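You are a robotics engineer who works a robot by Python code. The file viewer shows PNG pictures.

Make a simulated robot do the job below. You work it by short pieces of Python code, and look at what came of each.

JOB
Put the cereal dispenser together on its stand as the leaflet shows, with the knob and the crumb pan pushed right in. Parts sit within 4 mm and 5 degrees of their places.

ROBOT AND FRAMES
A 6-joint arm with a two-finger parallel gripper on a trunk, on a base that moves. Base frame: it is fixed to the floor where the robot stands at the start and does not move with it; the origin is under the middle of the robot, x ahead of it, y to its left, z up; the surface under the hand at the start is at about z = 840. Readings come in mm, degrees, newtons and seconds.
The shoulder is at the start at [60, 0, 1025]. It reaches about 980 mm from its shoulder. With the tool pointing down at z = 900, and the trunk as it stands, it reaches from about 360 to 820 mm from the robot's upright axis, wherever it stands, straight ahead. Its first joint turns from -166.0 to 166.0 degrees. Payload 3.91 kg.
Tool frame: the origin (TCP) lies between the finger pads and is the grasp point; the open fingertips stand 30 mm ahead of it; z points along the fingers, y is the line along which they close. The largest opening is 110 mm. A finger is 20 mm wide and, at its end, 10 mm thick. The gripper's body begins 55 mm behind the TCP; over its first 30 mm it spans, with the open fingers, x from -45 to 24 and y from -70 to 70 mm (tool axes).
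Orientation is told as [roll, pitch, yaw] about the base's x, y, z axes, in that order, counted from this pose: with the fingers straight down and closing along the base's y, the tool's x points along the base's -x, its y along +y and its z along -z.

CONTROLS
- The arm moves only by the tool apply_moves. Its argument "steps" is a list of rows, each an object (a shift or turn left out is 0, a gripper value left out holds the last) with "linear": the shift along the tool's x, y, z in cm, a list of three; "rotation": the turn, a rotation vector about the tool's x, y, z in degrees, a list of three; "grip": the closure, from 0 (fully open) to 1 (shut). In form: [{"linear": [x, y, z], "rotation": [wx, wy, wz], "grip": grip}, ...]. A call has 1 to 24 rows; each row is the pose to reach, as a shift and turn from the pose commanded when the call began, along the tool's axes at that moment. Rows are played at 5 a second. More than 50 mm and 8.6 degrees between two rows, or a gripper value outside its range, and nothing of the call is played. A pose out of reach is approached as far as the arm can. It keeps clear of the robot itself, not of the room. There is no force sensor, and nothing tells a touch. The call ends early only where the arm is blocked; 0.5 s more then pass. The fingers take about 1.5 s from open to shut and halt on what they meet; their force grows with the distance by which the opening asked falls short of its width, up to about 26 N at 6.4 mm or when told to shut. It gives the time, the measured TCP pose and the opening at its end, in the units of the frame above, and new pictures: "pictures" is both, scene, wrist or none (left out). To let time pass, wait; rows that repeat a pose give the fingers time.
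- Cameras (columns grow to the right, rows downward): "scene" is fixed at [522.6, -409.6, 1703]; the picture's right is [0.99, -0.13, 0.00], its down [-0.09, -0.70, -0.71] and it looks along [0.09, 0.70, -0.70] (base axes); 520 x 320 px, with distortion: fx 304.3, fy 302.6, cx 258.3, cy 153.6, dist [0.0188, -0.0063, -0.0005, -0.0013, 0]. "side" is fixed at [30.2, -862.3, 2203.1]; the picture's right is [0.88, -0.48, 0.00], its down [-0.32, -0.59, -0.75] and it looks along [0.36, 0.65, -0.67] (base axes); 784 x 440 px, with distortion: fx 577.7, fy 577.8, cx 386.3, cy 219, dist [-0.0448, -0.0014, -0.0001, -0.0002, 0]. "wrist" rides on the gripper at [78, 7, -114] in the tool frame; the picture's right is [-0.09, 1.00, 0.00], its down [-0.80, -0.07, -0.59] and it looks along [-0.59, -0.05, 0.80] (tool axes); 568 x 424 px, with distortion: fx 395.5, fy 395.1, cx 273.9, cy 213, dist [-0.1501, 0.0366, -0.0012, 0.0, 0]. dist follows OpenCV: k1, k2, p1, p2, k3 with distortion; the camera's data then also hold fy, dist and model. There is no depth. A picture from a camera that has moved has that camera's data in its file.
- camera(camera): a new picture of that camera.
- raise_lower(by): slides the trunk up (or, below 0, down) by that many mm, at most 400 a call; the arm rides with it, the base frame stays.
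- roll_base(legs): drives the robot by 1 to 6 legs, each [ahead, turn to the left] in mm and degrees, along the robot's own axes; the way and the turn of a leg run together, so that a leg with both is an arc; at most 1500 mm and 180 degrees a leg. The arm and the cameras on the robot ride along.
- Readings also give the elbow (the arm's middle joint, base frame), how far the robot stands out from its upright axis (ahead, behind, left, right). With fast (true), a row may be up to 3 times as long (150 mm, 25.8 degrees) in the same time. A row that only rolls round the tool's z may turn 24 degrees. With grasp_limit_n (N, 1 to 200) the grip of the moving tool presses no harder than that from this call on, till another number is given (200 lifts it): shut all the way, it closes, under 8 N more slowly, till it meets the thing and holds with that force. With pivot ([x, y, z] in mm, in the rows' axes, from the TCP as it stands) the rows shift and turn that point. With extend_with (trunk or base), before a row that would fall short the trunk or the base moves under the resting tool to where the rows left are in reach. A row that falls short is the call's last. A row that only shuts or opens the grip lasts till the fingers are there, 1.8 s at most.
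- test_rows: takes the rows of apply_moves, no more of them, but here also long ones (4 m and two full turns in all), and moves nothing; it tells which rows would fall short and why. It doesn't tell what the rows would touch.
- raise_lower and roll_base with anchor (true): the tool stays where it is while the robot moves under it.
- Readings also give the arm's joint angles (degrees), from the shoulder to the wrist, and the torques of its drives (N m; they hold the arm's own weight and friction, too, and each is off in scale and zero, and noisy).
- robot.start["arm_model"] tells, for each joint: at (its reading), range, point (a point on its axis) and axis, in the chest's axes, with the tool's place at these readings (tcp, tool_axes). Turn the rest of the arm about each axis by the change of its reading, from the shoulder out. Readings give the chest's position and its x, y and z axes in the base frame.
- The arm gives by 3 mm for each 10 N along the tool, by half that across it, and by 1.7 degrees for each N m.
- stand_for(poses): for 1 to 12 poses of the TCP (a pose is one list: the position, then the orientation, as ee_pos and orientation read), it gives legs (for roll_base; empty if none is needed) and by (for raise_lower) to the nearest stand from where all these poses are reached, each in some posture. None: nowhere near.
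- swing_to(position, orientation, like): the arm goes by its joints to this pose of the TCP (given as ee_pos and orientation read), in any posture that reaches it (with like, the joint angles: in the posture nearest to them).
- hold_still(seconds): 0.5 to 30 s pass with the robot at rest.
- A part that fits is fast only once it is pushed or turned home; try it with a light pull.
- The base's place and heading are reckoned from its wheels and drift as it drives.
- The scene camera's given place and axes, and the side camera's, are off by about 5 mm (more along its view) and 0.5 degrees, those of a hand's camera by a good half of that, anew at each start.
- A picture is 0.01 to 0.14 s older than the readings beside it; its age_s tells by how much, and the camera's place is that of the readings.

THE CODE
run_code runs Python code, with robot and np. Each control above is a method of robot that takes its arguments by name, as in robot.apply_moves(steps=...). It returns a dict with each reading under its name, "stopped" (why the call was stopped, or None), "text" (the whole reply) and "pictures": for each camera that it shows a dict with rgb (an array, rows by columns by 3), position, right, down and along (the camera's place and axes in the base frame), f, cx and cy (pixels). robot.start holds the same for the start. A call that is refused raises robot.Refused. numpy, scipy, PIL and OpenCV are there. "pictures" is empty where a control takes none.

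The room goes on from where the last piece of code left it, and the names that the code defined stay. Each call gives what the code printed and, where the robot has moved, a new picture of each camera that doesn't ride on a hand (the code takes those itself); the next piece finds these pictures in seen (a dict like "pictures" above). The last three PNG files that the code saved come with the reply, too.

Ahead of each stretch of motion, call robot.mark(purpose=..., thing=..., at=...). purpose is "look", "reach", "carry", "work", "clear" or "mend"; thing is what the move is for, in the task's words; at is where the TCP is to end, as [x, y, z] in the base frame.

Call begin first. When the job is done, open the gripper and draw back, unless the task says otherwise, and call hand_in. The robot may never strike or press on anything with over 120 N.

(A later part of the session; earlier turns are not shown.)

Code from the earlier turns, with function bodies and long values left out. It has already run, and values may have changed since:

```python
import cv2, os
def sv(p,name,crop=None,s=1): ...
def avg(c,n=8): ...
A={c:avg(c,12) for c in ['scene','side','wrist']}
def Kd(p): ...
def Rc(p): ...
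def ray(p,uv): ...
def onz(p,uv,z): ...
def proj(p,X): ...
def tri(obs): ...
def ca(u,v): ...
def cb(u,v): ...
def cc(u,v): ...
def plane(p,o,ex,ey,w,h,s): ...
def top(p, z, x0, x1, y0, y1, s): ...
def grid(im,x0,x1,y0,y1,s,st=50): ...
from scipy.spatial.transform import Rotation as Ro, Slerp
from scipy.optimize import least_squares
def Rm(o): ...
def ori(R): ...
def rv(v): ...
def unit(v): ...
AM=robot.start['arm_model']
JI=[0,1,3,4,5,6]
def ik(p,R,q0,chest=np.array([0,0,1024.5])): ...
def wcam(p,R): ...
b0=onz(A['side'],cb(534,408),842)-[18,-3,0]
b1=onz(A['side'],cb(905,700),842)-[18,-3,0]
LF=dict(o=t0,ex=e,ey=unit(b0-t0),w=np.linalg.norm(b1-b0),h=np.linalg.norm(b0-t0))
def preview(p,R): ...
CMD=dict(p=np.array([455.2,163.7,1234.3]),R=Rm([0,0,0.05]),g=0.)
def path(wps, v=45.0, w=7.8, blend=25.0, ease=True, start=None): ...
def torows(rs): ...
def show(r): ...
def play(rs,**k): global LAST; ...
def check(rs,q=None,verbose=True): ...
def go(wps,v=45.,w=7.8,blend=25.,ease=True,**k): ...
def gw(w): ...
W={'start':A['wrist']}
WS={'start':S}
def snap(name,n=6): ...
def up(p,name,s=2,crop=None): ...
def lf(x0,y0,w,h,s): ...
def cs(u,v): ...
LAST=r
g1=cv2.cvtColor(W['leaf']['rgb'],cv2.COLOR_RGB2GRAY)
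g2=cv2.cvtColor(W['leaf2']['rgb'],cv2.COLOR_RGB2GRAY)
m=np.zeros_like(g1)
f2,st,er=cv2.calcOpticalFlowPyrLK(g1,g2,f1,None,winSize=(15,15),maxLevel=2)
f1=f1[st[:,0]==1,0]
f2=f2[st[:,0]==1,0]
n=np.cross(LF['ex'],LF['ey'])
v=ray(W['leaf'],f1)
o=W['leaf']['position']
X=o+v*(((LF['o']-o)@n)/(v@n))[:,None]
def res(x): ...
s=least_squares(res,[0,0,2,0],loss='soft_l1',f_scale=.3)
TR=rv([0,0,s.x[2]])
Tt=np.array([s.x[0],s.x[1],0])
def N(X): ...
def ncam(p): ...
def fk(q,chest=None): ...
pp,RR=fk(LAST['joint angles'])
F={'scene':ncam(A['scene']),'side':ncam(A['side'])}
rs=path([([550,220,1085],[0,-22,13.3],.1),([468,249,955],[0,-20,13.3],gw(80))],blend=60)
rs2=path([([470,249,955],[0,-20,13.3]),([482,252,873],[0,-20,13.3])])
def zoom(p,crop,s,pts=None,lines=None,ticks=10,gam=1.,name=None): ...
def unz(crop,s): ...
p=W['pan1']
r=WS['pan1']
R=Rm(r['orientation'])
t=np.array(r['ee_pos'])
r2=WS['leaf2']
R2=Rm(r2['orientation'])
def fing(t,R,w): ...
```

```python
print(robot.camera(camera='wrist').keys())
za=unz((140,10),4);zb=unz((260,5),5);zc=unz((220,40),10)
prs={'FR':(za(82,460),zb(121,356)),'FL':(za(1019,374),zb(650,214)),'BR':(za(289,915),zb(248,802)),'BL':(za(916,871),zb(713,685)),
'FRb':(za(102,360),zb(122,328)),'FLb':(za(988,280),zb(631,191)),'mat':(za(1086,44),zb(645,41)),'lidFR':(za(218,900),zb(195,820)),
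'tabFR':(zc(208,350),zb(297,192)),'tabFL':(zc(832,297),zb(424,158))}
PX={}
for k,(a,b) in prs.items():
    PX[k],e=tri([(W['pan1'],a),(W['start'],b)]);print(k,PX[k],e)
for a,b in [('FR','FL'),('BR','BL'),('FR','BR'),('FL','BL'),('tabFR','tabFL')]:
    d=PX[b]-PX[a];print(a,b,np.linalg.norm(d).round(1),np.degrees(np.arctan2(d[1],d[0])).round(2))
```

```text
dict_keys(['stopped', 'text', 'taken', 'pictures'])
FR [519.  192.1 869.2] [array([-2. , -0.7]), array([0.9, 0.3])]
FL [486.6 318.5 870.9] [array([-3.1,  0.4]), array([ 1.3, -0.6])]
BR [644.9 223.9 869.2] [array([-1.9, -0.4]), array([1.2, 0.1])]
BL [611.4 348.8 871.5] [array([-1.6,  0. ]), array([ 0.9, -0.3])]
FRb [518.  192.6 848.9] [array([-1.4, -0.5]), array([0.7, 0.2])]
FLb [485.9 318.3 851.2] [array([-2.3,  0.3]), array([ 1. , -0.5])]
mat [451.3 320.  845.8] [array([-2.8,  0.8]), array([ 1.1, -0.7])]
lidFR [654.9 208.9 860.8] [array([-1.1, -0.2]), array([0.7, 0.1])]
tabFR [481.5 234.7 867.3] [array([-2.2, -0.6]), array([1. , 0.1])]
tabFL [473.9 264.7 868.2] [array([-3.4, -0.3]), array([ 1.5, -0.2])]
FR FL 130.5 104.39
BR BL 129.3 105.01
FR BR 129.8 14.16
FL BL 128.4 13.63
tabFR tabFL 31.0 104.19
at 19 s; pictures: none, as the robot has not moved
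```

```python
i1=zoom(W['leaf'],(100,140,170,220),8,gam=.6);i2=zoom(W['leaf'],(395,120,465,200),8,gam=.6)
i3=zoom(W['pan1'],(130,140,200,220),8,gam=.6);i4=zoom(W['pan1'],(355,120,425,200),8,gam=.6)
sv(np.hstack([i1,i2]),'a.png');sv(np.hstack([i3,i4]),'b.png')
```

```text
at 19 s; pictures: a.png, b.png
```

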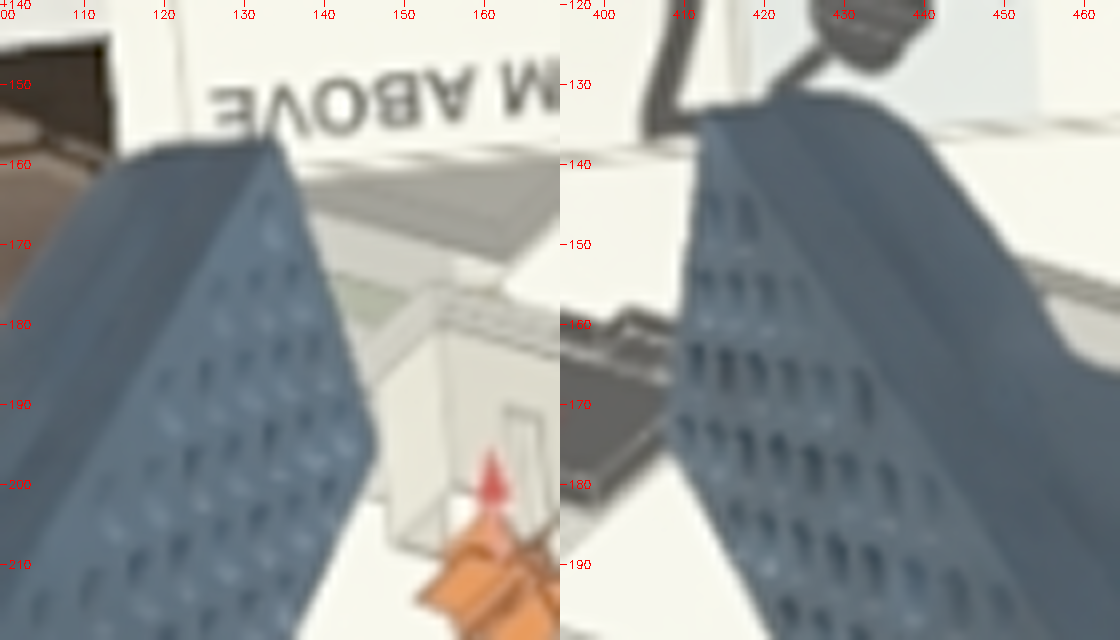

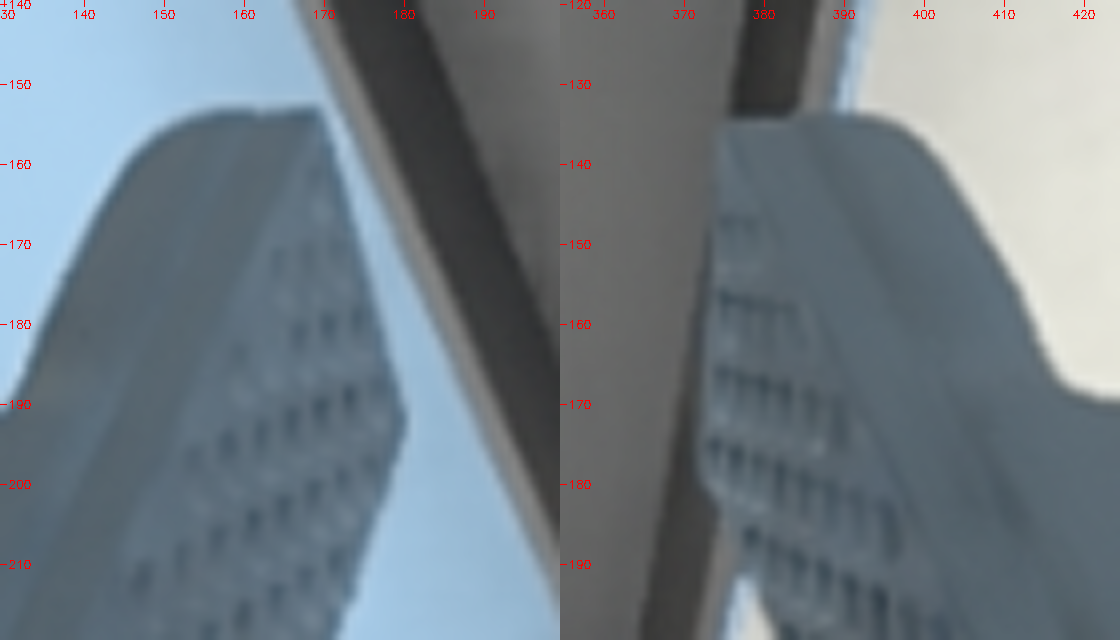

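```python
HE_t=np.array([78.,7.3,-114.]);_M=np.array([[-0.0870,0.9962,0.0003],[-0.8013,-0.0700,-0.5942],[-0.5919,-0.0521,0.8043]]);u_,s_,vt_=np.linalg.svd(_M);HE_R=u_@vt_
def toolof(p):
    R=Rc(p).T@HE_R;u_,s_,vt_=np.linalg.svd(R);R=u_@vt_;return p['position']-R@HE_t,R
def mkcam(t,R,h):
    c=dict(W['pan1']);c['position']=t+R@(HE_t+h[:3]);c['right'],c['down'],c['along']=rv(h[3:6])@HE_R@R.T;return c
def ccam(p,h=None,d=None):
    t,R=toolof(p)
    if d is not None: t=t+d[:3];R=rv(d[3:6])@R
    c=mkcam(t,R,HE if h is None else h);c['rgb']=p['rgb'];return c
FO=[(110.2,-1,1,(133.7,156.7)),(110.2,-1,-1,(146.7,194.9)),(110.2,1,1,(411.8,134.1)),(110.2,1,-1,(407.7,174.6)),
    (79.6,-1,1,(169.6,152.9)),(79.6,-1,-1,(180.4,192.1)),(79.6,1,1,(374.3,134.7)),(79.6,1,-1,(371.7,178.6))]
def fres(h,a,zt,dw):
    c=mkcam(np.zeros(3),np.eye(3),h)
    return np.concatenate([proj(c,[sx*a,sy*(w+dw)/2,zt])-uv for w,sy,sx,uv in FO])
def res(x): return np.r_[fres(x[:6],*x[6:9])/.7,x[:3]/3,x[3:6]/.3,(x[6]-9)/2,(x[7]-30)/1,x[8]/1.5]
s=least_squares(res,[0,0,0,0,0,0,9,30,0]);print(s.x.round(2).tolist(),s.fun)
HE=s.x[:6]
def box(c,yaw,pts): return np.array(pts,float)@rv([0,0,yaw]).T+c
def panpts(x):
    cx,cy,z,yaw,a,b,h,tl,tw,th=x
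    d={'FR':[-a,-b,h],'FL':[-a,b,h],'BR':[a,-b,h],'BL':[a,b,h],'FRb':[-a,-b,0],'FLb':[-a,b,0],'tabFR':[-a-tl,-tw,th],'tabFL':[-a-tl,tw,th]}
    return {k:box([cx,cy,z],yaw,v) for k,v in d.items()}
def res(x):
    h=x[:6];P_=panpts(x[9:19]);c1=ccam(W['pan1'],h);c2=ccam(W['start'],h,np.r_[x[19:21],0,0,0,x[21]])
    return np.r_[fres(h,*x[6:9])/.7,x[:3]/3,x[3:6]/.3,(x[6]-9)/2,(x[7]-30)/1,x[8]/1.5,x[19:21]/1.5,x[21]/.2,
      np.concatenate([np.r_[proj(c1,P_[k])-prs[k][0],proj(c2,P_[k])-prs[k][1]] for k in P_])/.4]
s=least_squares(res,[0,0,0,0,0,0,9,30,0,565,270,845,14,65,65,20,28,15,18,0,0,0]);print(s.x.round(2).tolist(),s.fun)
print(np.sqrt(np.diag(np.linalg.inv(s.jac.T@s.jac))))
HE=s.x[:6];PAN=s.x[9:19]
print(toolof(W['pan1'])[0],ori(toolof(W['pan1'])[1]).round(2).tolist(),toolof(W['leaf2'])[0])
```

```text
[1.12, 0.24, 2.93, -0.06, 0.06, -0.17, 9.6, 29.67, 1.78] [ 0.2 -0.7 -0.4  0.3  0.7 -1.  -0.2  0.7  0.3 -0.3  0.   0.3 -0.5  1.8 -0.1 -1.3  0.4  0.1  1.  -0.2  0.2 -0.6  0.3 -0.3  1.2]
[1.93, -0.24, 3.43, 0.25, -0.12, -0.19, 9.63, 29.76, 1.77, 564.09, 272.66, 847.92, 13.74, 64.88, 64.7, 20.66, 25.63, 15.5, 18.82, -1.41, 1.78, 0.06] [ 0.1 -0.7 -0.4  0.3  0.8 -0.9 -0.4  0.7  0.4 -0.3  0.1  0.3 -0.4  1.9 -0.2 -1.3  0.6 -0.1  1.1  0.8 -0.4 -0.6  0.3 -0.2  1.2 -0.9  1.2  0.3  1.
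 -1.   0.8 -0.7  0.   0.6  0.5 -0.9 -1.9  1.3  0.2 -0.3  1.  -0.7 -0.1  0.8  0.7  0.5 -0.7  0.8 -0.2 -0.4 -0.6  0.3 -0.1  0.8 -0.5  0.4 -0.9 -0.7
  0.8 -0.4]
[0.8 0.5 1.5 0.2 0.2 0.1 0.1 0.9 0.9 1.2 0.4 1.3 0.2 0.3 0.3 0.3 0.6 0.2 0.9 1.  0.8 0.1]
[467.5 247.9 954.8] [-0.02, -19.87, 13.33] [ 700.2  131.4 1147.4]
at 19 s; pictures: none, as the robot has not moved
```

```python
def now():
    return toolof(robot.camera(camera='wrist')['pictures']['wrist'])
def show(r):
    t,R=now()
    print('t',r['t'],'pos',t,'ori',ori(R).round(2).tolist(),'w',r['gripper_width'],'err',t-CMD['p'],np.degrees(Ro.from_matrix(R@CMD['R'].T).as_rotvec()).round(2).tolist(),'stopped',r['stopped'])
    print('  read',r['ee_pos'],r['orientation'],'q',r['joint angles'],'tau',r['joint torques'],'chest',r['chest position'])
CMD['p']=CMD['p']+[-.6,-1,0]
def trunk(by):
    global LAST
    r=robot.raise_lower(by=by);LAST=r;CMD['p']=CMD['p']+[0,0,by];show(r);return r
yawP=PAN[3];eP=rv([0,0,yawP])[:,0]
gp=np.r_[PAN[:2],882.4]-87.3*eP;print(gp)
robot.mark(purpose='reach',thing='crumb pan',at=gp.tolist())
trunk(-50)
rs=path([(gp,[0,-20,yawP],gw(44))],v=10);check(rs);play(rs)
p=snap('pan2',6);c=ccam(p)
P_=panpts(PAN)
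zoom(c,(100,20,460,290),3,lines=[[P_[k] for k in ['FR','FL','BL','BR','FR','FRb','FLb','FL']],[P_['tabFR'],P_['tabFL']]],gam=.6,name='a.png',ticks=20);
```

```text
[479.3 251.9 882.4]
t 19.7 pos [468.3 246.9 903.9] ori [-0.0, -19.84, 13.36] w 79.6 err [ 0.9 -1.1 -1.1] [-0.04, 0.16, 0.06] stopped None
  read [467.1, 248.5, 904.7] [0.0, -19.9, 13.4] q [61.9, 1.1, 0.0, 142.5, 7.6, 16.8, -13.4] tau [-0.4, -9.62, 0.34, -4.82, 0.09, -0.44, 0.02] chest [85.1, 140.0, 973.6]
4 rows; qmin [ 61.5   1.8 142.    7.8  12.5 -15.8   0. ] qmax [ 61.8   5.8 142.5  10.   15.9 -13.4   0. ] maxstep [0.1 1.7 0.2 1.  1.5 1.  0. ] end [ 61.5   5.8 142.   10.   12.5 -15.8   0. ]
t 20.8 pos [479.9 251.1 882.3] ori [0.1, -19.78, 13.66] w 44.4 err [ 0.6 -0.8 -0.1] [0.04, 0.23, -0.05] stopped None
  read [479.3, 250.5, 882.6] [0.1, -19.7, 13.8] q [61.6, 6.0, 0.0, 141.8, 10.2, 12.8, -16.1] tau [-0.32, -11.18, 0.31, -4.35, 0.15, -0.43, 0.02] chest [84.9, 140.0, 973.6]
at 21 s; pictures: scene, side, a.png
```

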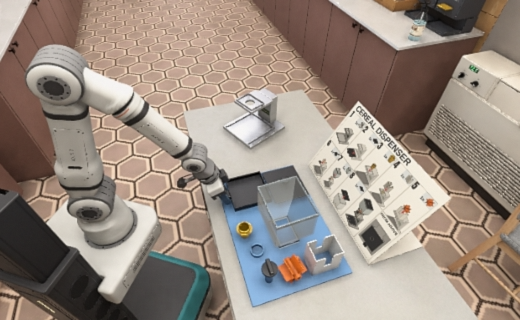

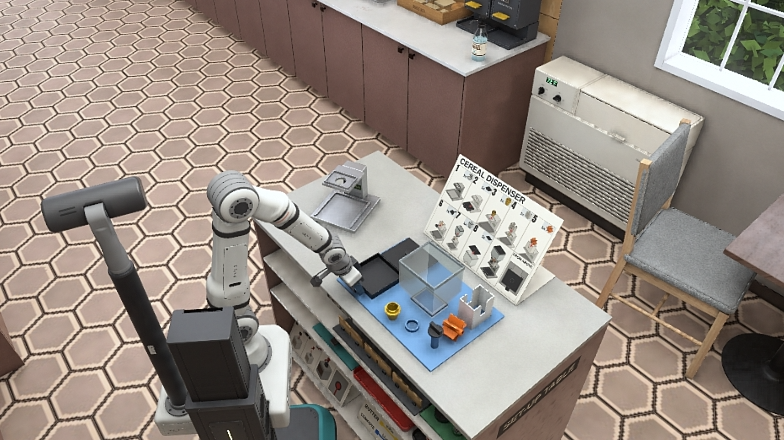

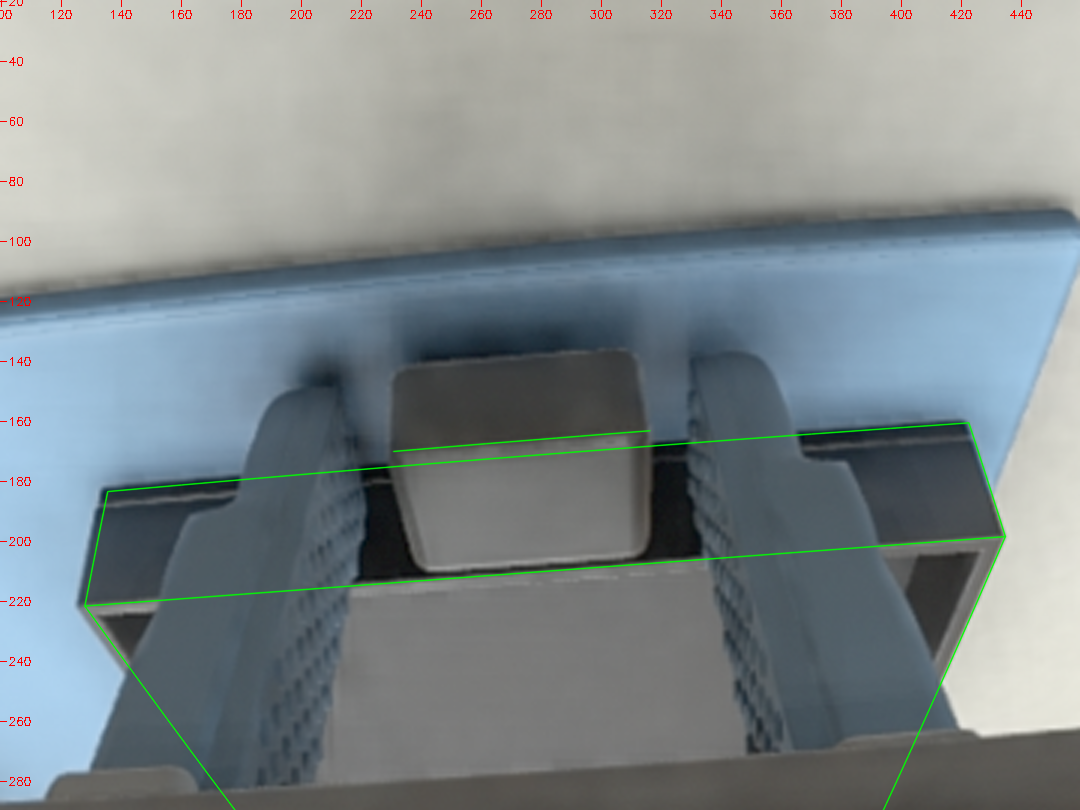

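```python
for c in ['scene','side']:
    F[c]['rgb']=avg(c,16)['rgb']
i1=zoom(W['start'],(488,55,568,215),6,name=None)
i2=zoom(W['pan1'],(508,165,568,285),8,name=None)
sv(np.hstack([i1,i2]),'a.png')
zoom(F['side'],(300,155,390,240),12,name='b.png')
zoom(F['scene'],(215,80,295,155),13,name='c.png');
```

```text
at 21 s; pictures: a.png, b.png, c.png
```

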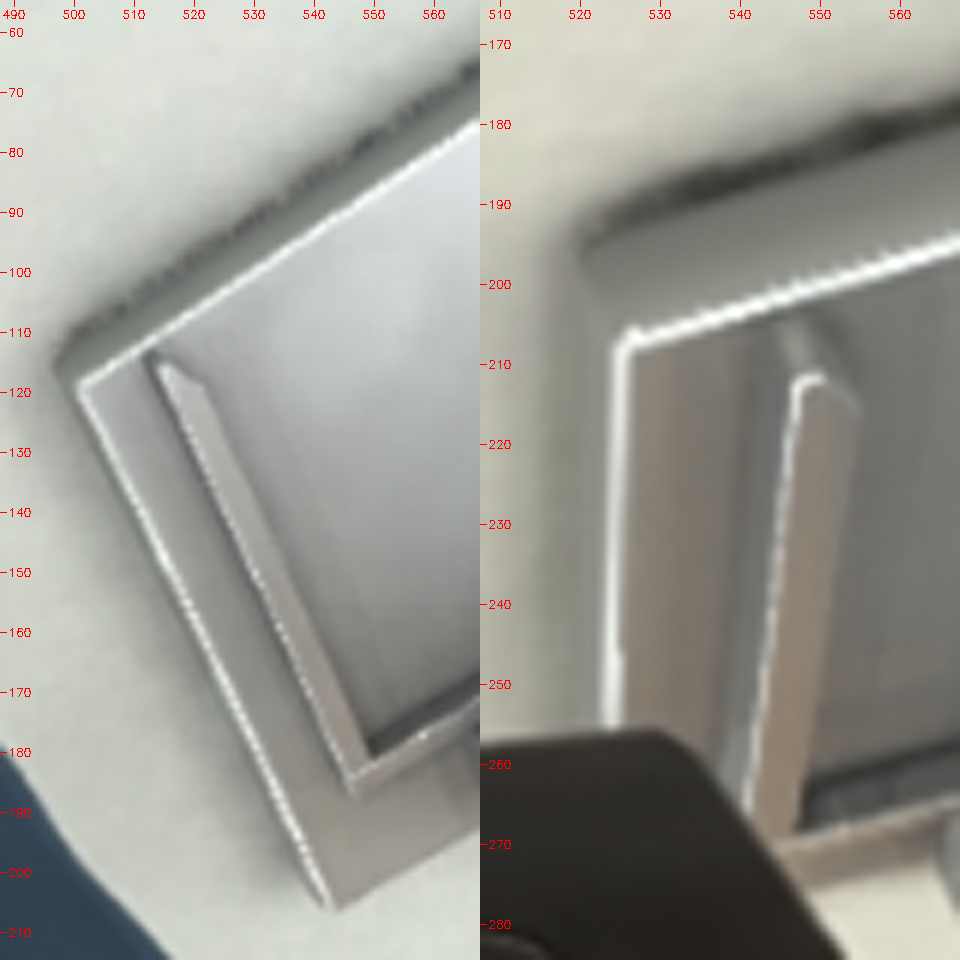

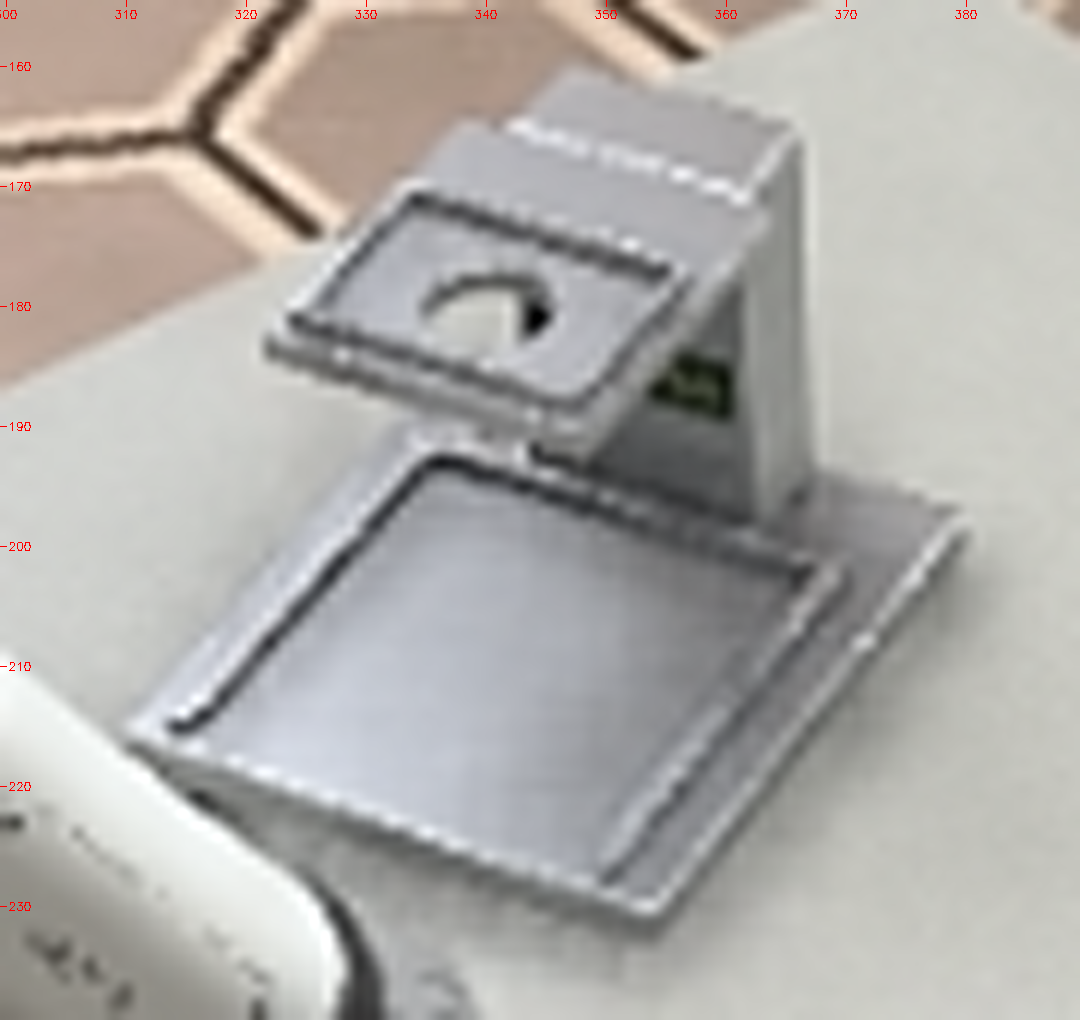

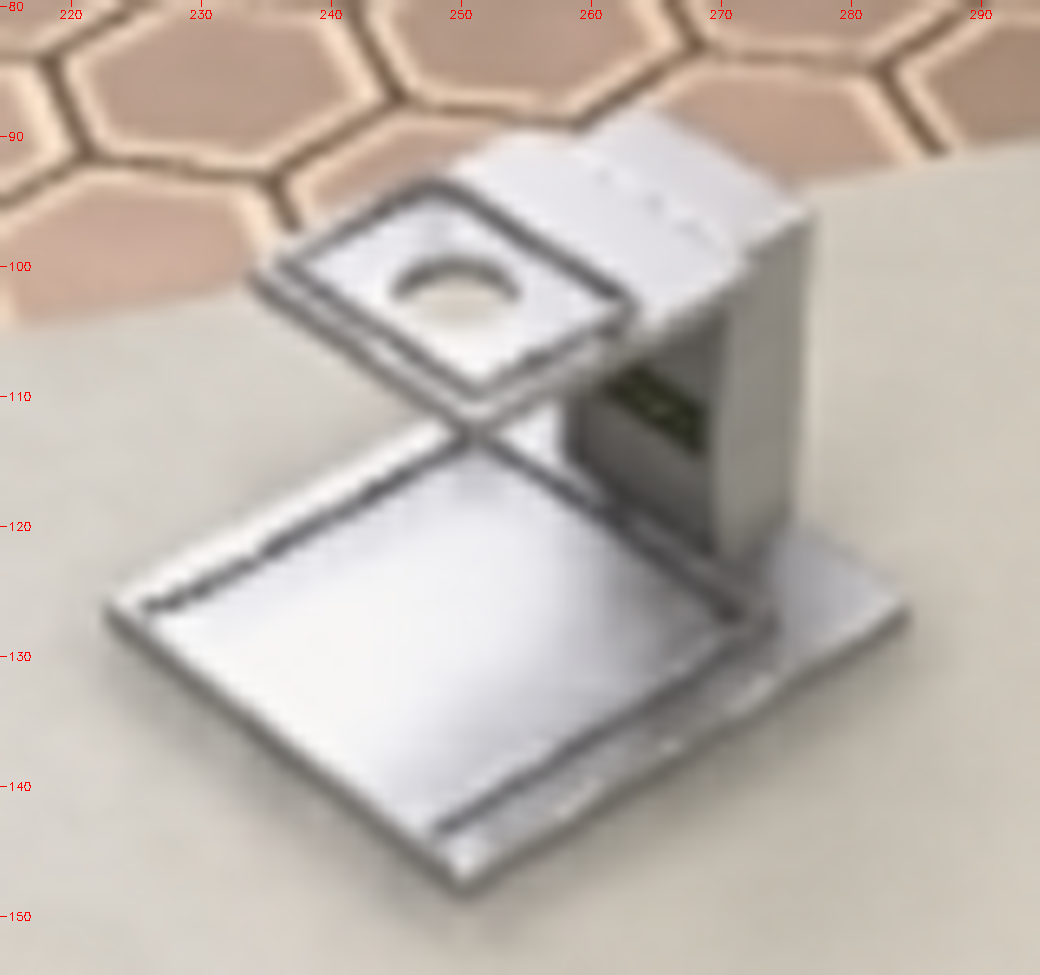

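```python
PAR={};PRI={};OBS=[];LOBS=[];VIEW={}
def par(n,v,sig=None,mean=None):
    PAR[n]=np.atleast_1d(np.array(v,float))
    if sig is not None: PRI[n]=(PAR[n].copy() if mean is None else np.atleast_1d(np.array(mean,float)),np.broadcast_to(np.array(sig,float),PAR[n].shape).copy())
par('he',HE,[3,3,3,.3,.3,.3],np.zeros(6));par('fin',[9.6,29.8,1.7],[2,1,1.5],[9,30,0]);par('old',[0,0,0],[1.5,1.5,.2])
def addw(n,old=False):
    par('v_'+n,np.zeros(6),[.5,.5,.4,.06,.06,.06]);t,R=toolof(W[n])
    def f(P,t=t,R=R,n=n):
        d=P['v_'+n];tt=t+d[:3];RR=rv(d[3:])@R
        if old: Q=rv([0,0,P['old'][2]]);tt=Q@(tt-[700,130,0])+[700+P['old'][0],130+P['old'][1],0];RR=Q@RR
        c=mkcam(tt,RR,P['he']);c['rgb']=W[n]['rgb'];c['tool']=(tt,RR);return c
    VIEW[n]=f
def addf(n):
    par('v_'+n,np.zeros(6),[6,6,6,.6,.6,.6])
    def f(P,n=n):
        d=P['v_'+n];c=dict(F[n]);c['position']=F[n]['position']+d[:3];c['right'],c['down'],c['along']=Rc(F[n])@rv(d[3:]).T;return c
    VIEW[n]=f
def cam(n): return VIEW[n](PAR)
for n in ['start','leaf']: addw(n,True)
for n in ['leaf2','pan1','pan2']: addw(n)
addf('scene');addf('side')
def ob(v,f,uv,s=.5,tag=''): OBS.append((v,f,np.array(uv,float),s,tag))
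def free(n,init):
    par('p_'+n,init);return lambda P:P['p_'+n]
def solve(keys=None,verbose=True,tags=None):
    keys=list(PAR) if keys is None else keys
    ob_=[o for o in OBS if tags is None or o[4].split(':')[0] in tags];lo_=[o for o in LOBS if tags is None or o[4].split(':')[0] in tags]
    sz=np.cumsum([0]+[len(PAR[k]) for k in keys]);vs={o[0] for o in ob_+lo_}
    def un(x):
        P=dict(PAR);P.update({k:x[a:b] for k,a,b in zip(keys,sz,sz[1:])});return P
    def res(x):
        P=un(x);C={n:VIEW[n](P) for n in vs};out=[]
        for v,f,uv,s,t in ob_: out.append((proj(C[v],f(P))-uv)/s)
        for v,f,(uv,nn),s,t in lo_: out.append(((proj(C[v],f(P))-uv)*nn).sum(1)/s)
        if 'he' in keys: out.append(fres(P['he'],*P['fin'])/.7)
        for k in keys:
            if k in PRI: out.append((P[k]-PRI[k][0])/PRI[k][1])
        return np.concatenate(out)
    s=least_squares(res,np.concatenate([PAR[k] for k in keys]),loss='soft_l1',f_scale=2,x_scale='jac',max_nfev=30)
    PAR.update(un(s.x));sd=np.sqrt(np.abs(np.diag(np.linalg.pinv(s.jac.T@s.jac))))
    global HE
    HE=PAR['he']
    if verbose:
        for k,a,b in zip(keys,sz,sz[1:]):
            if not k.startswith('p_') or verbose>1: print(k,PAR[k].round(2).tolist(),'+-',sd[a:b].round(1).tolist() if not k.startswith('v_') else '')
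        C={n:cam(n) for n in vs}
        for v,f,uv,s_,t in ob_:
            e=proj(C[v],f(PAR))-uv
            if np.abs(e).max()>2.5*s_: print('  big',v,t,e)
        print('rms',np.sqrt(np.mean(s.fun**2)).round(2))
par('pan',PAN)
pp=lambda k:(lambda P:panpts(P['pan'])[k])
for k in ['FR','FL','BR','BL','FRb','FLb','tabFR','tabFL']:
    ob('pan1',pp(k),prs[k][0],.5,'pan:'+k);ob('start',pp(k),prs[k][1],.4,'pan:'+k)
z3=unz((100,20),3)
for k,uv in {'FR':(77,606),'FL':(1006,537),'FRb':(103,488),'FLb':(970,422)}.items(): ob('pan2',pp(k),z3(*uv),.7,'pan:'+k)
for k,a,b in [('FL',(183,441),(229,565)),('FR',(222,553),(329,660)),('BL',(319,408),(356,492))]:
    ob('scene',pp(k),ca(*a),.7,'pan:'+k);ob('side',pp(k),cb(*b),.7,'pan:'+k)
mFL=free('mFL',[451,320,847]);mFR=free('mFR',[560,-110,847]);lFR=free('lFR',[655,209,860]);lBL=free('lBL',[740,380,860])
ob('scene',mFL,ca(148,456),.7,'x:mFL');ob('side',mFL,cb(188,598),.7,'x:mFL');ob('start',mFL,zb(645,43),.5,'x:mFL');ob('pan1',mFL,za(1088,52),1,'x:mFL')
ob('scene',mFR,ca(291,946),.7,'x:mFR');ob('side',mFR,cb(564,962),.7,'x:mFR');ob('start',mFR,cc(138,231),.7,'x:mFR')
ob('pan1',lFR,prs['lidFR'][0],.5,'x:lFR');ob('start',lFR,prs['lidFR'][1],.5,'x:lFR')
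ob('scene',lBL,ca(454,381),.7,'x:lBL');ob('side',lBL,cb(477,430),.7,'x:lBL');ob('start',lBL,zb(735,1036),.5,'x:lBL')
fBL=free('fBL',N(b0));fBR=free('fBR',N(b1))
ob('scene',fBL,ca(514,378),1,'x:fBL');ob('side',fBL,cb(534,408),1,'x:fBL');ob('start',fBL,cc(815,474),.7,'x:fBL');ob('leaf',fBL,cc(971,17),.7,'x:fBL');ob('leaf2',fBL,cc(966,13),.7,'x:fBL')
ob('scene',fBR,ca(757,776),1,'x:fBR');ob('side',fBR,cb(903,698),1,'x:fBR');ob('leaf',fBR,cc(215,85),.7,'x:fBR');ob('leaf2',fBR,cc(206,81),.7,'x:fBR')
# stand: origin = middle of the front edge on the plate's top
par('st',[527,578,856,37.7]);par('sb',[200,90,10, 68,75,8,148, 12])  # length, half width, thickness, rail inner, rail outer, rail height, stop x, chamfer end
def SP(P,v): return box(P['st'][:3],P['st'][3],v)
def sp(f): return lambda P:SP(P,f(*P['sb']))
s1=unz((488,55),6);s2=lambda u,v:unz((508,165),8)(u-480,v);s3=unz((300,155),12);s4=unz((215,80),13)
cFR=sp(lambda L,w,t,ri,ro,rh,sx,ch:[0,-w,0]);cFL=sp(lambda L,w,t,ri,ro,rh,sx,ch:[0,w,0]);cBR=sp(lambda L,w,t,ri,ro,rh,sx,ch:[L,-w,0]);cFRb=sp(lambda L,w,t,ri,ro,rh,sx,ch:[0,-w,-t])
rIn=sp(lambda L,w,t,ri,ro,rh,sx,ch:[sx,-ri,rh]);rInL=sp(lambda L,w,t,ri,ro,rh,sx,ch:[sx,ri,rh]);rInb=sp(lambda L,w,t,ri,ro,rh,sx,ch:[sx,-ri,0]);rCh=sp(lambda L,w,t,ri,ro,rh,sx,ch:[ch,-ri,rh]);rO=sp(lambda L,w,t,ri,ro,rh,sx,ch:[2,-ro,rh])
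for v,f,uv,s_,t in [('start',cFR,s1(77,388),.5,'FR'),('start',cBR,s1(333,914),.6,'BR'),('start',cFRb,s1(52,358),1,'FRb'),('start',rIn,s1(373,760),.5,'rIn'),('start',rCh,s1(203,387),.7,'rCh'),('start',rO,s1(160,366),.7,'rO'),
 ('pan1',cFR,s2(618,342),.6,'FR'),('pan1',cFRb,s2(580,246),1,'FRb'),('pan1',rIn,s2(799,836),.6,'rIn'),('pan1',rInb,s2(806,783),1,'rInb'),('pan1',rCh,s2(862,410),.8,'rCh'),('pan1',rO,s2(797,380),.7,'rO'),
 ('side',cFR,s3(654,914),.4,'FR'),('side',cFL,s3(124,732),.5,'FL'),('side',cBR,s3(968,514),.4,'BR'),('side',rInL,s3(430,450),.6,'rInL'),('side',rIn,s3(822,567),.6,'rIn'),
 ('scene',cFR,s4(466,880),.4,'FR'),('scene',cFL,s4(103,602),.4,'FL'),('scene',cBR,s4(912,602),.4,'BR')]: ob(v,f,uv,s_,'st:'+t)
solve(verbose=2)
print(tri([(cam('side'),s3(486,315)),(cam('scene'),s4(456,296))]))
```

```text
he [1.28, -0.04, 3.84, 0.09, -0.03, -0.23] +- [0.7, 0.5, 1.5, 0.1, 0.1, 0.1]
fin [9.56, 29.96, 1.51] +- [0.2, 1.0, 0.9]
old [-0.82, 1.16, -0.13] +- [0.8, 0.7, 0.1]
v_start [-0.3, 0.17, -0.05, 0.01, 0.03, 0.01] +- 
v_leaf [0.21, -0.05, 0.14, 0.0, -0.02, -0.01] +- 
v_leaf2 [-0.06, 0.12, -0.05, 0.01, 0.01, 0.01] +- 
v_pan1 [-0.19, -0.32, 0.16, 0.01, -0.01, -0.02] +- 
v_pan2 [0.33, 0.03, -0.19, -0.01, -0.0, 0.01] +- 
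v_scene [2.9, 4.02, -4.58, -0.31, -0.14, 0.16] +- 
v_side [-0.42, 1.64, 0.58, 0.08, 0.48, 0.32] +- 
pan [563.42, 271.93, 847.88, 13.53, 64.47, 64.59, 20.79, 25.74, 15.41, 19.27] +- [1.3, 0.5, 1.3, 0.2, 0.3, 0.2, 0.3, 0.6, 0.2, 1.0]
p_mFL [451.44, 321.73, 843.46] +- [1.4, 1.0, 2.4]
p_mFR [555.06, -103.43, 846.27] +- [1.9, 1.4, 2.7]
p_lFR [652.27, 209.83, 858.89] +- [1.8, 0.7, 1.6]
p_lBL [737.56, 377.15, 858.27] +- [2.8, 1.9, 3.7]
p_fBL [799.82, 391.35, 844.48] +- [2.6, 2.4, 3.5]
p_fBR [894.71, -16.5, 847.77] +- [3.0, 1.3, 3.1]
st [530.29, 559.61, 857.12, 38.12] +- [1.5, 1.4, 1.6, 0.2]
sb [196.96, 89.77, 13.29, 66.77, 74.19, 8.78, 144.58, 13.8] +- [1.3, 0.8, 1.0, 0.9, 1.0, 0.7, 1.2, 1.2]
  big pan1 pan:BR [-1.3  0.6]
  big pan1 st:rInb [-3.6 -0.3]
rms 0.57
(array([591.8, 611.7, 986.3]), [array([ 0. , -0.3]), array([-0.1,  0.3])])
at 21 s; pictures: none, as the robot has not moved
```

```python
def grip(g,**k): return play([(CMD['p'],CMD['R'],g)],**k)
grip(1.)
p=snap('pan3',4)
robot.mark(purpose='carry',thing='crumb pan',at=[403,460,905])
rs=path([(CMD['p']+[-3,0,30],None),([442,385,965],[0,-20,30])],v=40,blend=30);check(rs);play(rs)
p=snap('pan4',8);addw('pan4')
def standlines(P=None):
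    P=P or PAR;L,w,t,ri,ro,rh,sx,ch=P['sb']
    return [SP(P,l) for l in [[[0,-w,0],[0,w,0],[L,w,0],[L,-w,0],[0,-w,0]],[[2,-ro,rh],[ch,-ri,rh],[sx,-ri,rh],[sx,ri,rh],[ch,ri,rh],[2,ro,rh]]]]
zoom(cam('pan4'),(0,0,568,300),2,lines=standlines(),ticks=50,name='a.png')
sv(np.hstack([zoom(W['pan3'],(110,110,450,280),2,gam=.6,ticks=20),zoom(W['pan4'],(110,110,450,280),2,gam=.6,ticks=20)]),'b.png')
```

```text
t 21.3 pos [479.9 251.6 881.2] ori [-0.06, -20.18, 13.8] w 31.4 err [ 0.6 -0.3 -1.2] [-0.02, -0.19, 0.04] stopped None
  read [479.6, 250.5, 882.6] [-0.1, -20.1, 13.9] q [61.6, 5.9, 0.0, 142.0, 10.2, 12.2, -16.1] tau [-0.39, -11.99, 0.18, -4.07, 0.1, -0.38, 0.1] chest [85.0, 140.0, 973.6]
6 rows; qmin [ 39.6  -3.5 135.1   0.5  15.8 -13.4   0. ] qmax [ 61.2   3.1 141.3   7.8  28.4  -1.1   0. ] maxstep [5.5 3.3 2.  2.5 4.1 3.5 0. ] end [ 39.6  -3.5 135.1   0.5  28.4  -1.1   0. ]
t 23.0 pos [443.1 383.2 964.5] ori [-0.08, -19.89, 30.11] w 31.4 err [ 1.1 -1.8 -0.5] [-0.12, 0.06, 0.08] stopped None
  read [443.6, 385.1, 963.4] [-0.1, -19.9, 30.2] q [39.6, -3.3, 0.0, 135.1, 0.4, 28.3, -1.2] tau [-0.28, -10.35, 0.25, -6.15, -0.07, -0.6, 0.05] chest [85.1, 140.1, 973.6]
at 23 s; pictures: scene, side, a.png, b.png
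```

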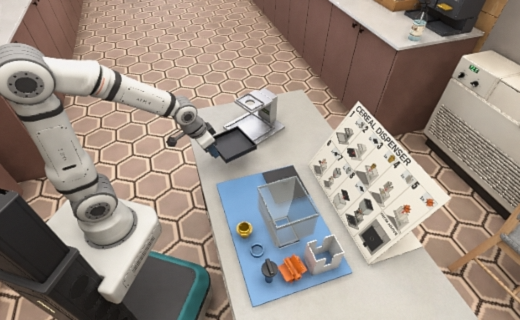

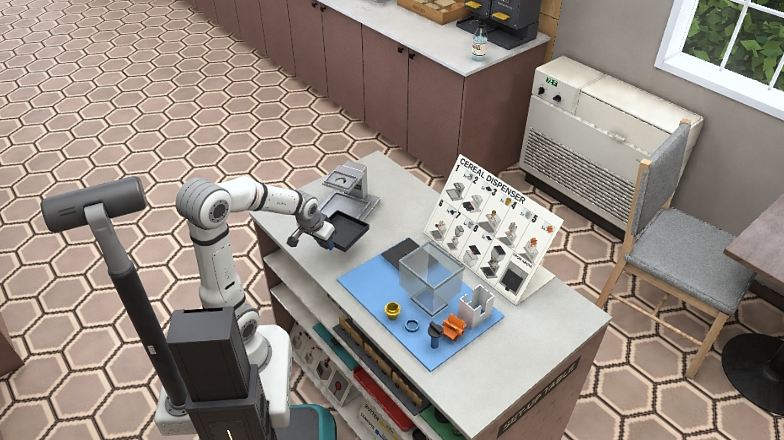

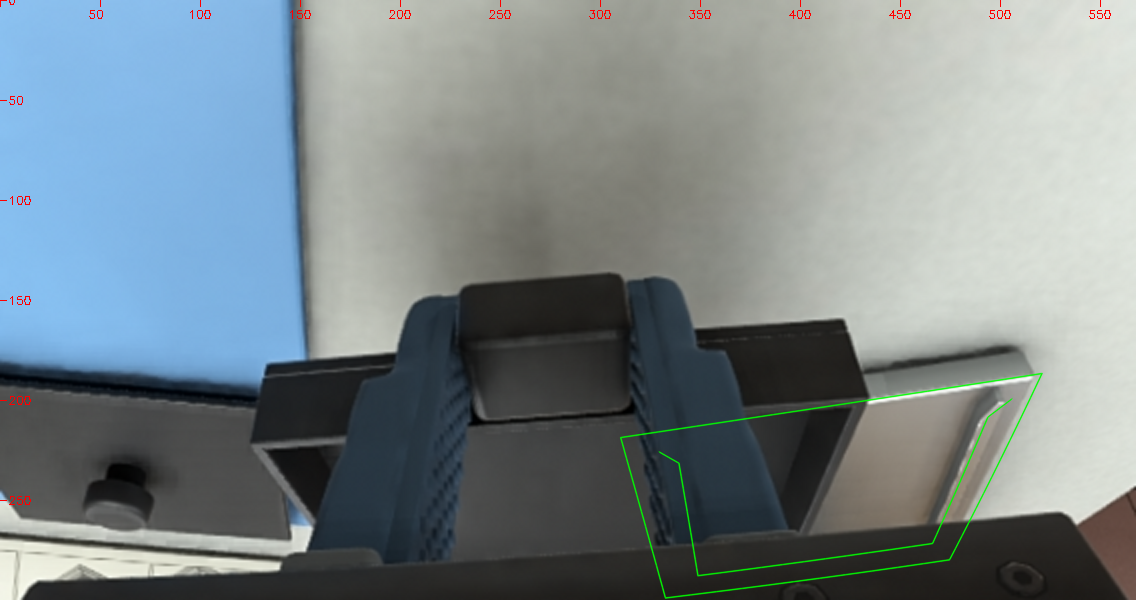

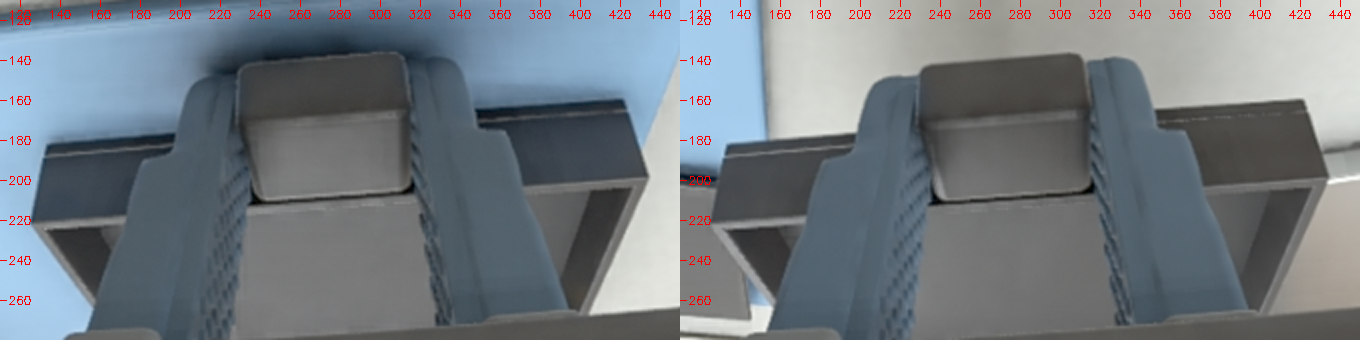

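```python
a=W['pan2']['rgb'].astype(float).mean(2);b=W['pan3']['rgb'].astype(float).mean(2)
def edgev(g,u,v0,v1):
    pr=g[v0:v1,u-4:u+5].mean(1);d=np.abs(np.diff(pr));i=d.argmax();w=d[i-2:i+3];return v0+.5+(w*np.arange(i-2,i+3)).sum()/w.sum()
for u in [100,200,300,400]:
    X=onz(ccam(W['pan2']),(u,edgev(a,u,80,130)),845)
    print(u,edgev(a,u,80,130).round(2),edgev(b,u,80,130).round(2),'pred',proj(ccam(W['pan3']),X))
zoom(cam('pan4'),(420,160,540,275),9,name='a.png');
```

```text
Traceback (most recent call last):
  File "code20", line 6, in <module>
    X=onz(ccam(W['pan2']),(u,edgev(a,u,80,130)),845)
                             ~~~~~^^^^^^^^^^^^
  File "code20", line 4, in edgev
    pr=g[v0:v1,u-4:u+5].mean(1);d=np.abs(np.diff(pr));i=d.argmax();w=d[i-2:i+3];return v0+.5+(w*np.arange(i-2,i+3)).sum()/w.sum()
                                                                                              ~^~~~~~~~~~~~~~~~~~~
ValueError: operands could not be broadcast together with shapes (3,) (5,)
at 23 s; pictures: none, as the robot has not moved
```

```python
for u in [120,200,300,400,450]:
    print(u,np.round(a[80:135:3,u]),'\n   ',np.round(b[80:135:3,u]))
sh=cv2.phaseCorrelate(a[70:135,330:470].copy(),b[70:135,330:470].copy(),cv2.createHanningWindow((140,65),cv2.CV_64F));print(sh)
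X=onz(ccam(W['pan2']),(400,95),845);print(proj(ccam(W['pan3']),X))
zoom(cam('pan4'),(420,160,540,275),9,name='a.png');
```

```text
120 [178. 178. 178. 177. 177. 171. 168. 164. 156. 149. 132.  92.  70.  48.  64. 100. 164. 167. 161.] 
    [178. 177. 176. 176. 175. 169. 164. 163. 157. 147. 122.  69.  41.  53.  89. 129. 160. 166. 163.]
200 [140. 139. 136. 132. 129. 125. 117. 101.  76.  60.  40.  50.  92. 115. 116. 101.  89.  86.  81.] 
    [145. 141. 136. 131. 128. 122. 110.  91.  68.  40.  44.  61.  83. 116. 119. 110. 103. 105. 102.]
300 [123. 119. 112. 103.  87.  61.  47.  40.  50.  79.  93.  82.  63.  53.  46.  39.  31.  28.  26.] 
    [111. 107. 101.  96.  77.  50.  33.  37.  53.  76.  89.  79.  65.  59.  51.  43.  35.  29.  22.]
400 [128. 121. 102.  73.  45.  44.  60.  96. 129. 132. 130. 126. 125. 124. 126. 128. 132. 132. 135.] 
    [131. 124.  95.  66.  36.  47.  70. 101. 130. 133. 133. 132. 132. 131. 133. 135. 138. 137. 138.]
450 [152. 135.  93.  59.  50.  66. 112. 153. 163. 158. 155. 157. 160. 160. 161. 160. 154. 145. 153.] 
    [147. 116.  66.  42.  51.  74. 113. 151. 164. 161. 159. 160. 160. 161. 161. 164. 163. 158. 156.]
((0.7738681769709501, -0.6710835125314958), 0.6301575619439889)
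[399.9  96.9]
at 23 s; pictures: a.png
```

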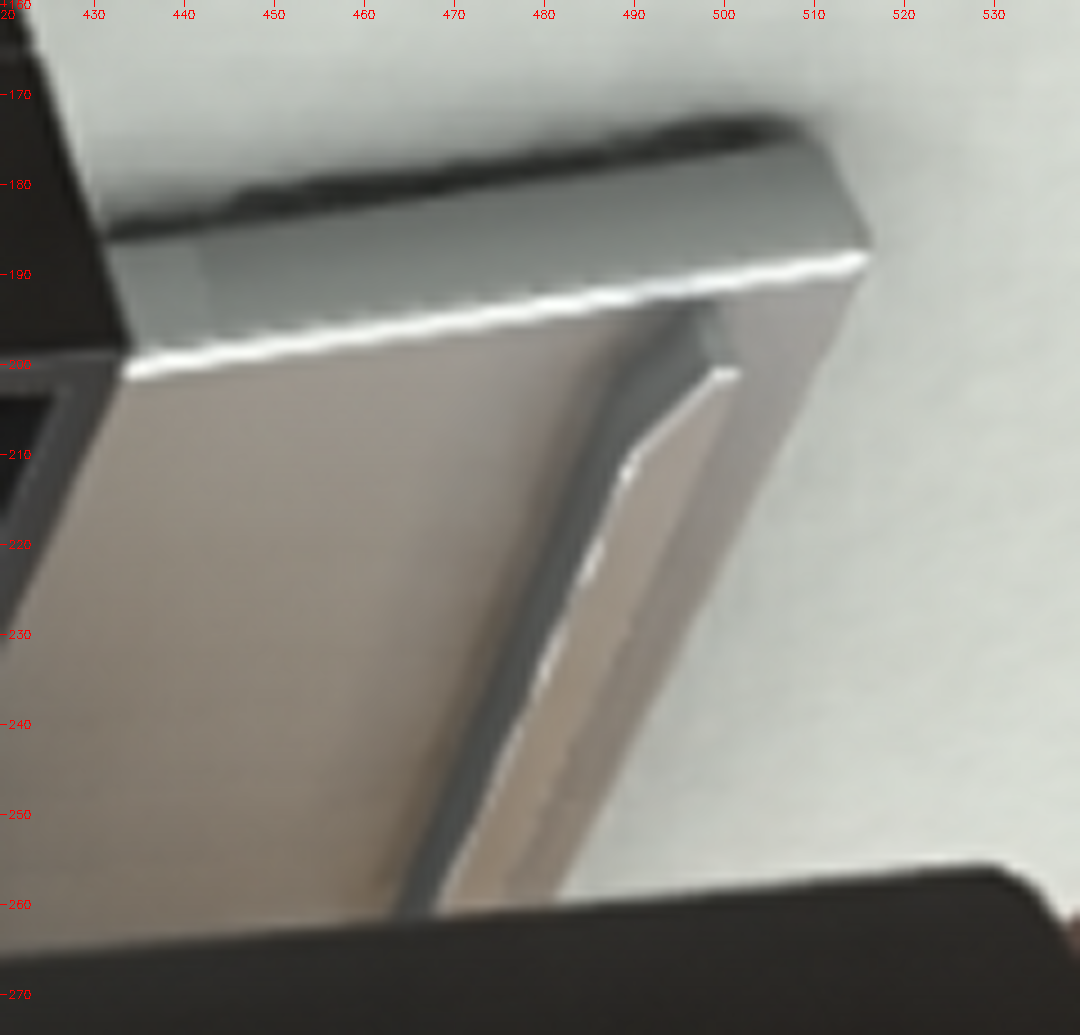

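```python
def addw(n,old=False,sp_=.6,sr=.1):
    par('v_'+n,np.zeros(6),[sp_,sp_,sp_,sr,sr,sr]);t,R=toolof(W[n])
    r=WS[n];t2=np.array(r['ee_pos']);R2=Rm(r['orientation'])
    if old: t2=N(t2);R2=TR@R2
    t=(t+t2)/2;R=Ro.from_matrix([R,R2]).mean().as_matrix()
    def f(P,t=t,R=R,n=n):
        d=P['v_'+n];tt=t+d[:3];RR=rv(d[3:])@R
        if old: Q=rv([0,0,P['old'][2]]);tt=Q@(tt-[700,130,0])+[700+P['old'][0],130+P['old'][1],0];RR=Q@RR
        c=mkcam(tt,RR,P['he']);c['rgb']=W[n]['rgb'];c['tool']=(tt,RR);return c
    VIEW[n]=f
for n in ['start','leaf']: addw(n,True)
for n in ['leaf2','pan1','pan2','pan4']: addw(n)
s5=unz((420,160),9)
rChL=sp(lambda L,w,t,ri,ro,rh,sx,ch:[ch,ri,rh]);rOL=sp(lambda L,w,t,ri,ro,rh,sx,ch:[2,ro,rh]);cFLb=sp(lambda L,w,t,ri,ro,rh,sx,ch:[0,w,-t])
for v,f,uv,s_,t in [('pan4',cFL,s5(872,256),.6,'FL'),('pan4',rChL,s5(634,457),.6,'rChL'),('pan4',rOL,s5(741,372),.7,'rOL'),('pan4',cFLb,s5(815,132),1.5,'FLb')]: ob(v,f,uv,s_,'st:'+t)
def lob(v,fa,fb,uv,s=.5,tag=''):
    # a picked pixel lies on the edge from fa to fb
    c=cam(v);a,b=fa(PAR),fb(PAR);ts=np.linspace(0,1,400);q=proj(c,a+ts[:,None]*(b-a));uv=np.array(uv,float).reshape(-1,2)
    i=np.clip(np.linalg.norm(q[None]-uv[:,None],axis=2).argmin(1),1,398);d=q[i+1]-q[i-1];nn=np.c_[-d[:,1],d[:,0]]/np.linalg.norm(d,axis=1)[:,None];tt=ts[i][:,None]
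    LOBS.append((v,lambda P:fa(P)*(1-tt)+fb(P)*tt,(uv,nn),s,tag))
cBL=sp(lambda L,w,t,ri,ro,rh,sx,ch:[L,w,0])
lob('pan4',rChL,rInL,[s5(438,910)],.6,'st:l');lob('pan4',cFL,cBL,[s5(557,900)],.6,'st:l');lob('pan4',cFL,cFR,[s5(130,371)],.6,'st:l')
lob('pan1',cFL,cFR,[s2(955,242)],.6,'st:l');lob('start',cFL,cFR,[s1(475,123)],.5,'st:l');lob('pan1',cFR,cBR,[s2(610,725)],.6,'st:l')
OBS[:]=[o for o in OBS if o[4]!='st:rInb']
solve()
# pan in the hand
t2,R2=cam('pan2')['tool'];print(t2,ori(R2).round(2))
Pc=PAR['pan'];print('pan rel',rv([0,0,-ori(R2)[2]])@(Pc[:3]-t2),Pc[3]-ori(R2)[2])
```

```text
he [1.51, -0.09, 3.54, 0.13, -0.05, -0.26] +- [0.8, 0.5, 1.5, 0.2, 0.2, 0.1]
fin [9.58, 29.78, 1.63] +- [0.2, 1.0, 0.9]
old [-0.33, 0.82, -0.18] +- [0.9, 0.8, 0.1]
v_start [-0.19, 0.08, 0.02, 0.01, 0.01, -0.03] +- 
v_leaf [0.13, 0.05, 0.11, 0.01, -0.03, -0.01] +- 
v_leaf2 [0.01, -0.04, -0.04, -0.01, 0.0, 0.0] +- 
v_pan1 [-0.29, -0.14, 0.29, 0.04, -0.03, -0.03] +- 
v_pan2 [0.8, -0.08, -0.18, -0.01, -0.01, 0.0] +- 
v_scene [1.76, 4.41, -4.32, -0.33, -0.19, 0.09] +- 
v_side [-1.32, 2.71, -0.12, 0.09, 0.47, 0.25] +- 
pan [563.63, 271.52, 848.21, 13.5, 64.6, 64.66, 20.83, 25.7, 15.44, 19.13] +- [1.3, 0.5, 1.4, 0.2, 0.3, 0.2, 0.3, 0.6, 0.2, 1.0]
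st [531.39, 558.82, 857.64, 37.94] +- [1.4, 1.3, 1.6, 0.2]
sb [196.96, 88.81, 13.57, 65.96, 73.3, 9.34, 143.85, 13.59] +- [1.3, 0.5, 0.9, 0.6, 0.6, 0.4, 1.2, 0.8]
v_pan4 [-0.36, 0.07, -0.15, -0.0, 0.03, 0.04] +- 
rms 0.5
[480.4 250.7 882.3] [  0.1 -19.8  13.7]
pan rel [ 85.8   0.4 -34.1] -0.2327481790705388
at 23 s; pictures: none, as the robot has not moved
```

```python
def est(r=None):
    r=r or LAST;t,R=now();return (t+np.array(r['ee_pos']))/2,Ro.from_matrix([R,Rm(r['orientation'])]).mean().as_matrix()
def toS(X): return (np.array(X)-PAR['st'][:3])@rv([0,0,PAR['st'][3]])
def frS(X): return SP(PAR,X)
ERR=[]
def show(r):
    t,R=est(r);ERR.append(t-CMD['p'])
    print('t',r['t'],'pos',t,'S',toS(t),'ori',ori(R).round(2).tolist(),'w',r['gripper_width'],'err',t-CMD['p'],np.degrees(Ro.from_matrix(R@CMD['R'].T).as_rotvec()).round(2).tolist(),'stopped',r['stopped'])
    print('  q',r['joint angles'],'tau',r['joint torques'],'chest z',r['chest position'][2])
CMD['p']=CMD['p']+[.7,-1,-.4]
yS=PAR['st'][3];oP=[0,-20,yS]
rs=path([(frS([-166,0,50]),oP),(frS([-158,0,37]),oP),(frS([-144,0,36.3]),oP)],v=30,blend=12);check(rs);play(rs)
def both(n=6,cs=(190,80,300,175),cd=(280,150,395,260)):
    a=dict(cam('scene'));a['rgb']=avg('scene',n)['rgb'];b=dict(cam('side'));b['rgb']=avg('side',n)['rgb'];return a,b
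a,b=both();zoom(a,(190,80,300,175),9,name='a.png');zoom(b,(280,150,395,260),8,name='b.png')
sv(snap('pan5',4),'c.png',(0,0,568,300),2)
```

```text
6 rows; qmin [ 26.7  -2.7 135.5  -5.4  15.9  -0.3   0. ] qmax [ 38.    8.5 138.1   0.1  26.9   9.2   0. ] maxstep [3.6 3.8 1.4 1.8 2.8 3.1 0. ] end [ 26.8   8.5 135.5  -5.2  16.1   8.9   0. ]
t 24.5 pos [418.2 470.2 894. ] S [-143.8   -0.3   36.4] ori [-0.01, -20.22, 37.7] w 31.4 err [ 0.4 -0.1  0.1] [0.13, -0.18, -0.24] stopped None
  q [26.6, 8.7, 0.0, 135.5, -5.7, 15.8, 9.7] tau [0.18, -14.26, 0.09, -4.82, -0.14, -0.64, 0.11] chest z 973.6
at 25 s; pictures: scene, side, a.png, b.png, c.png
```

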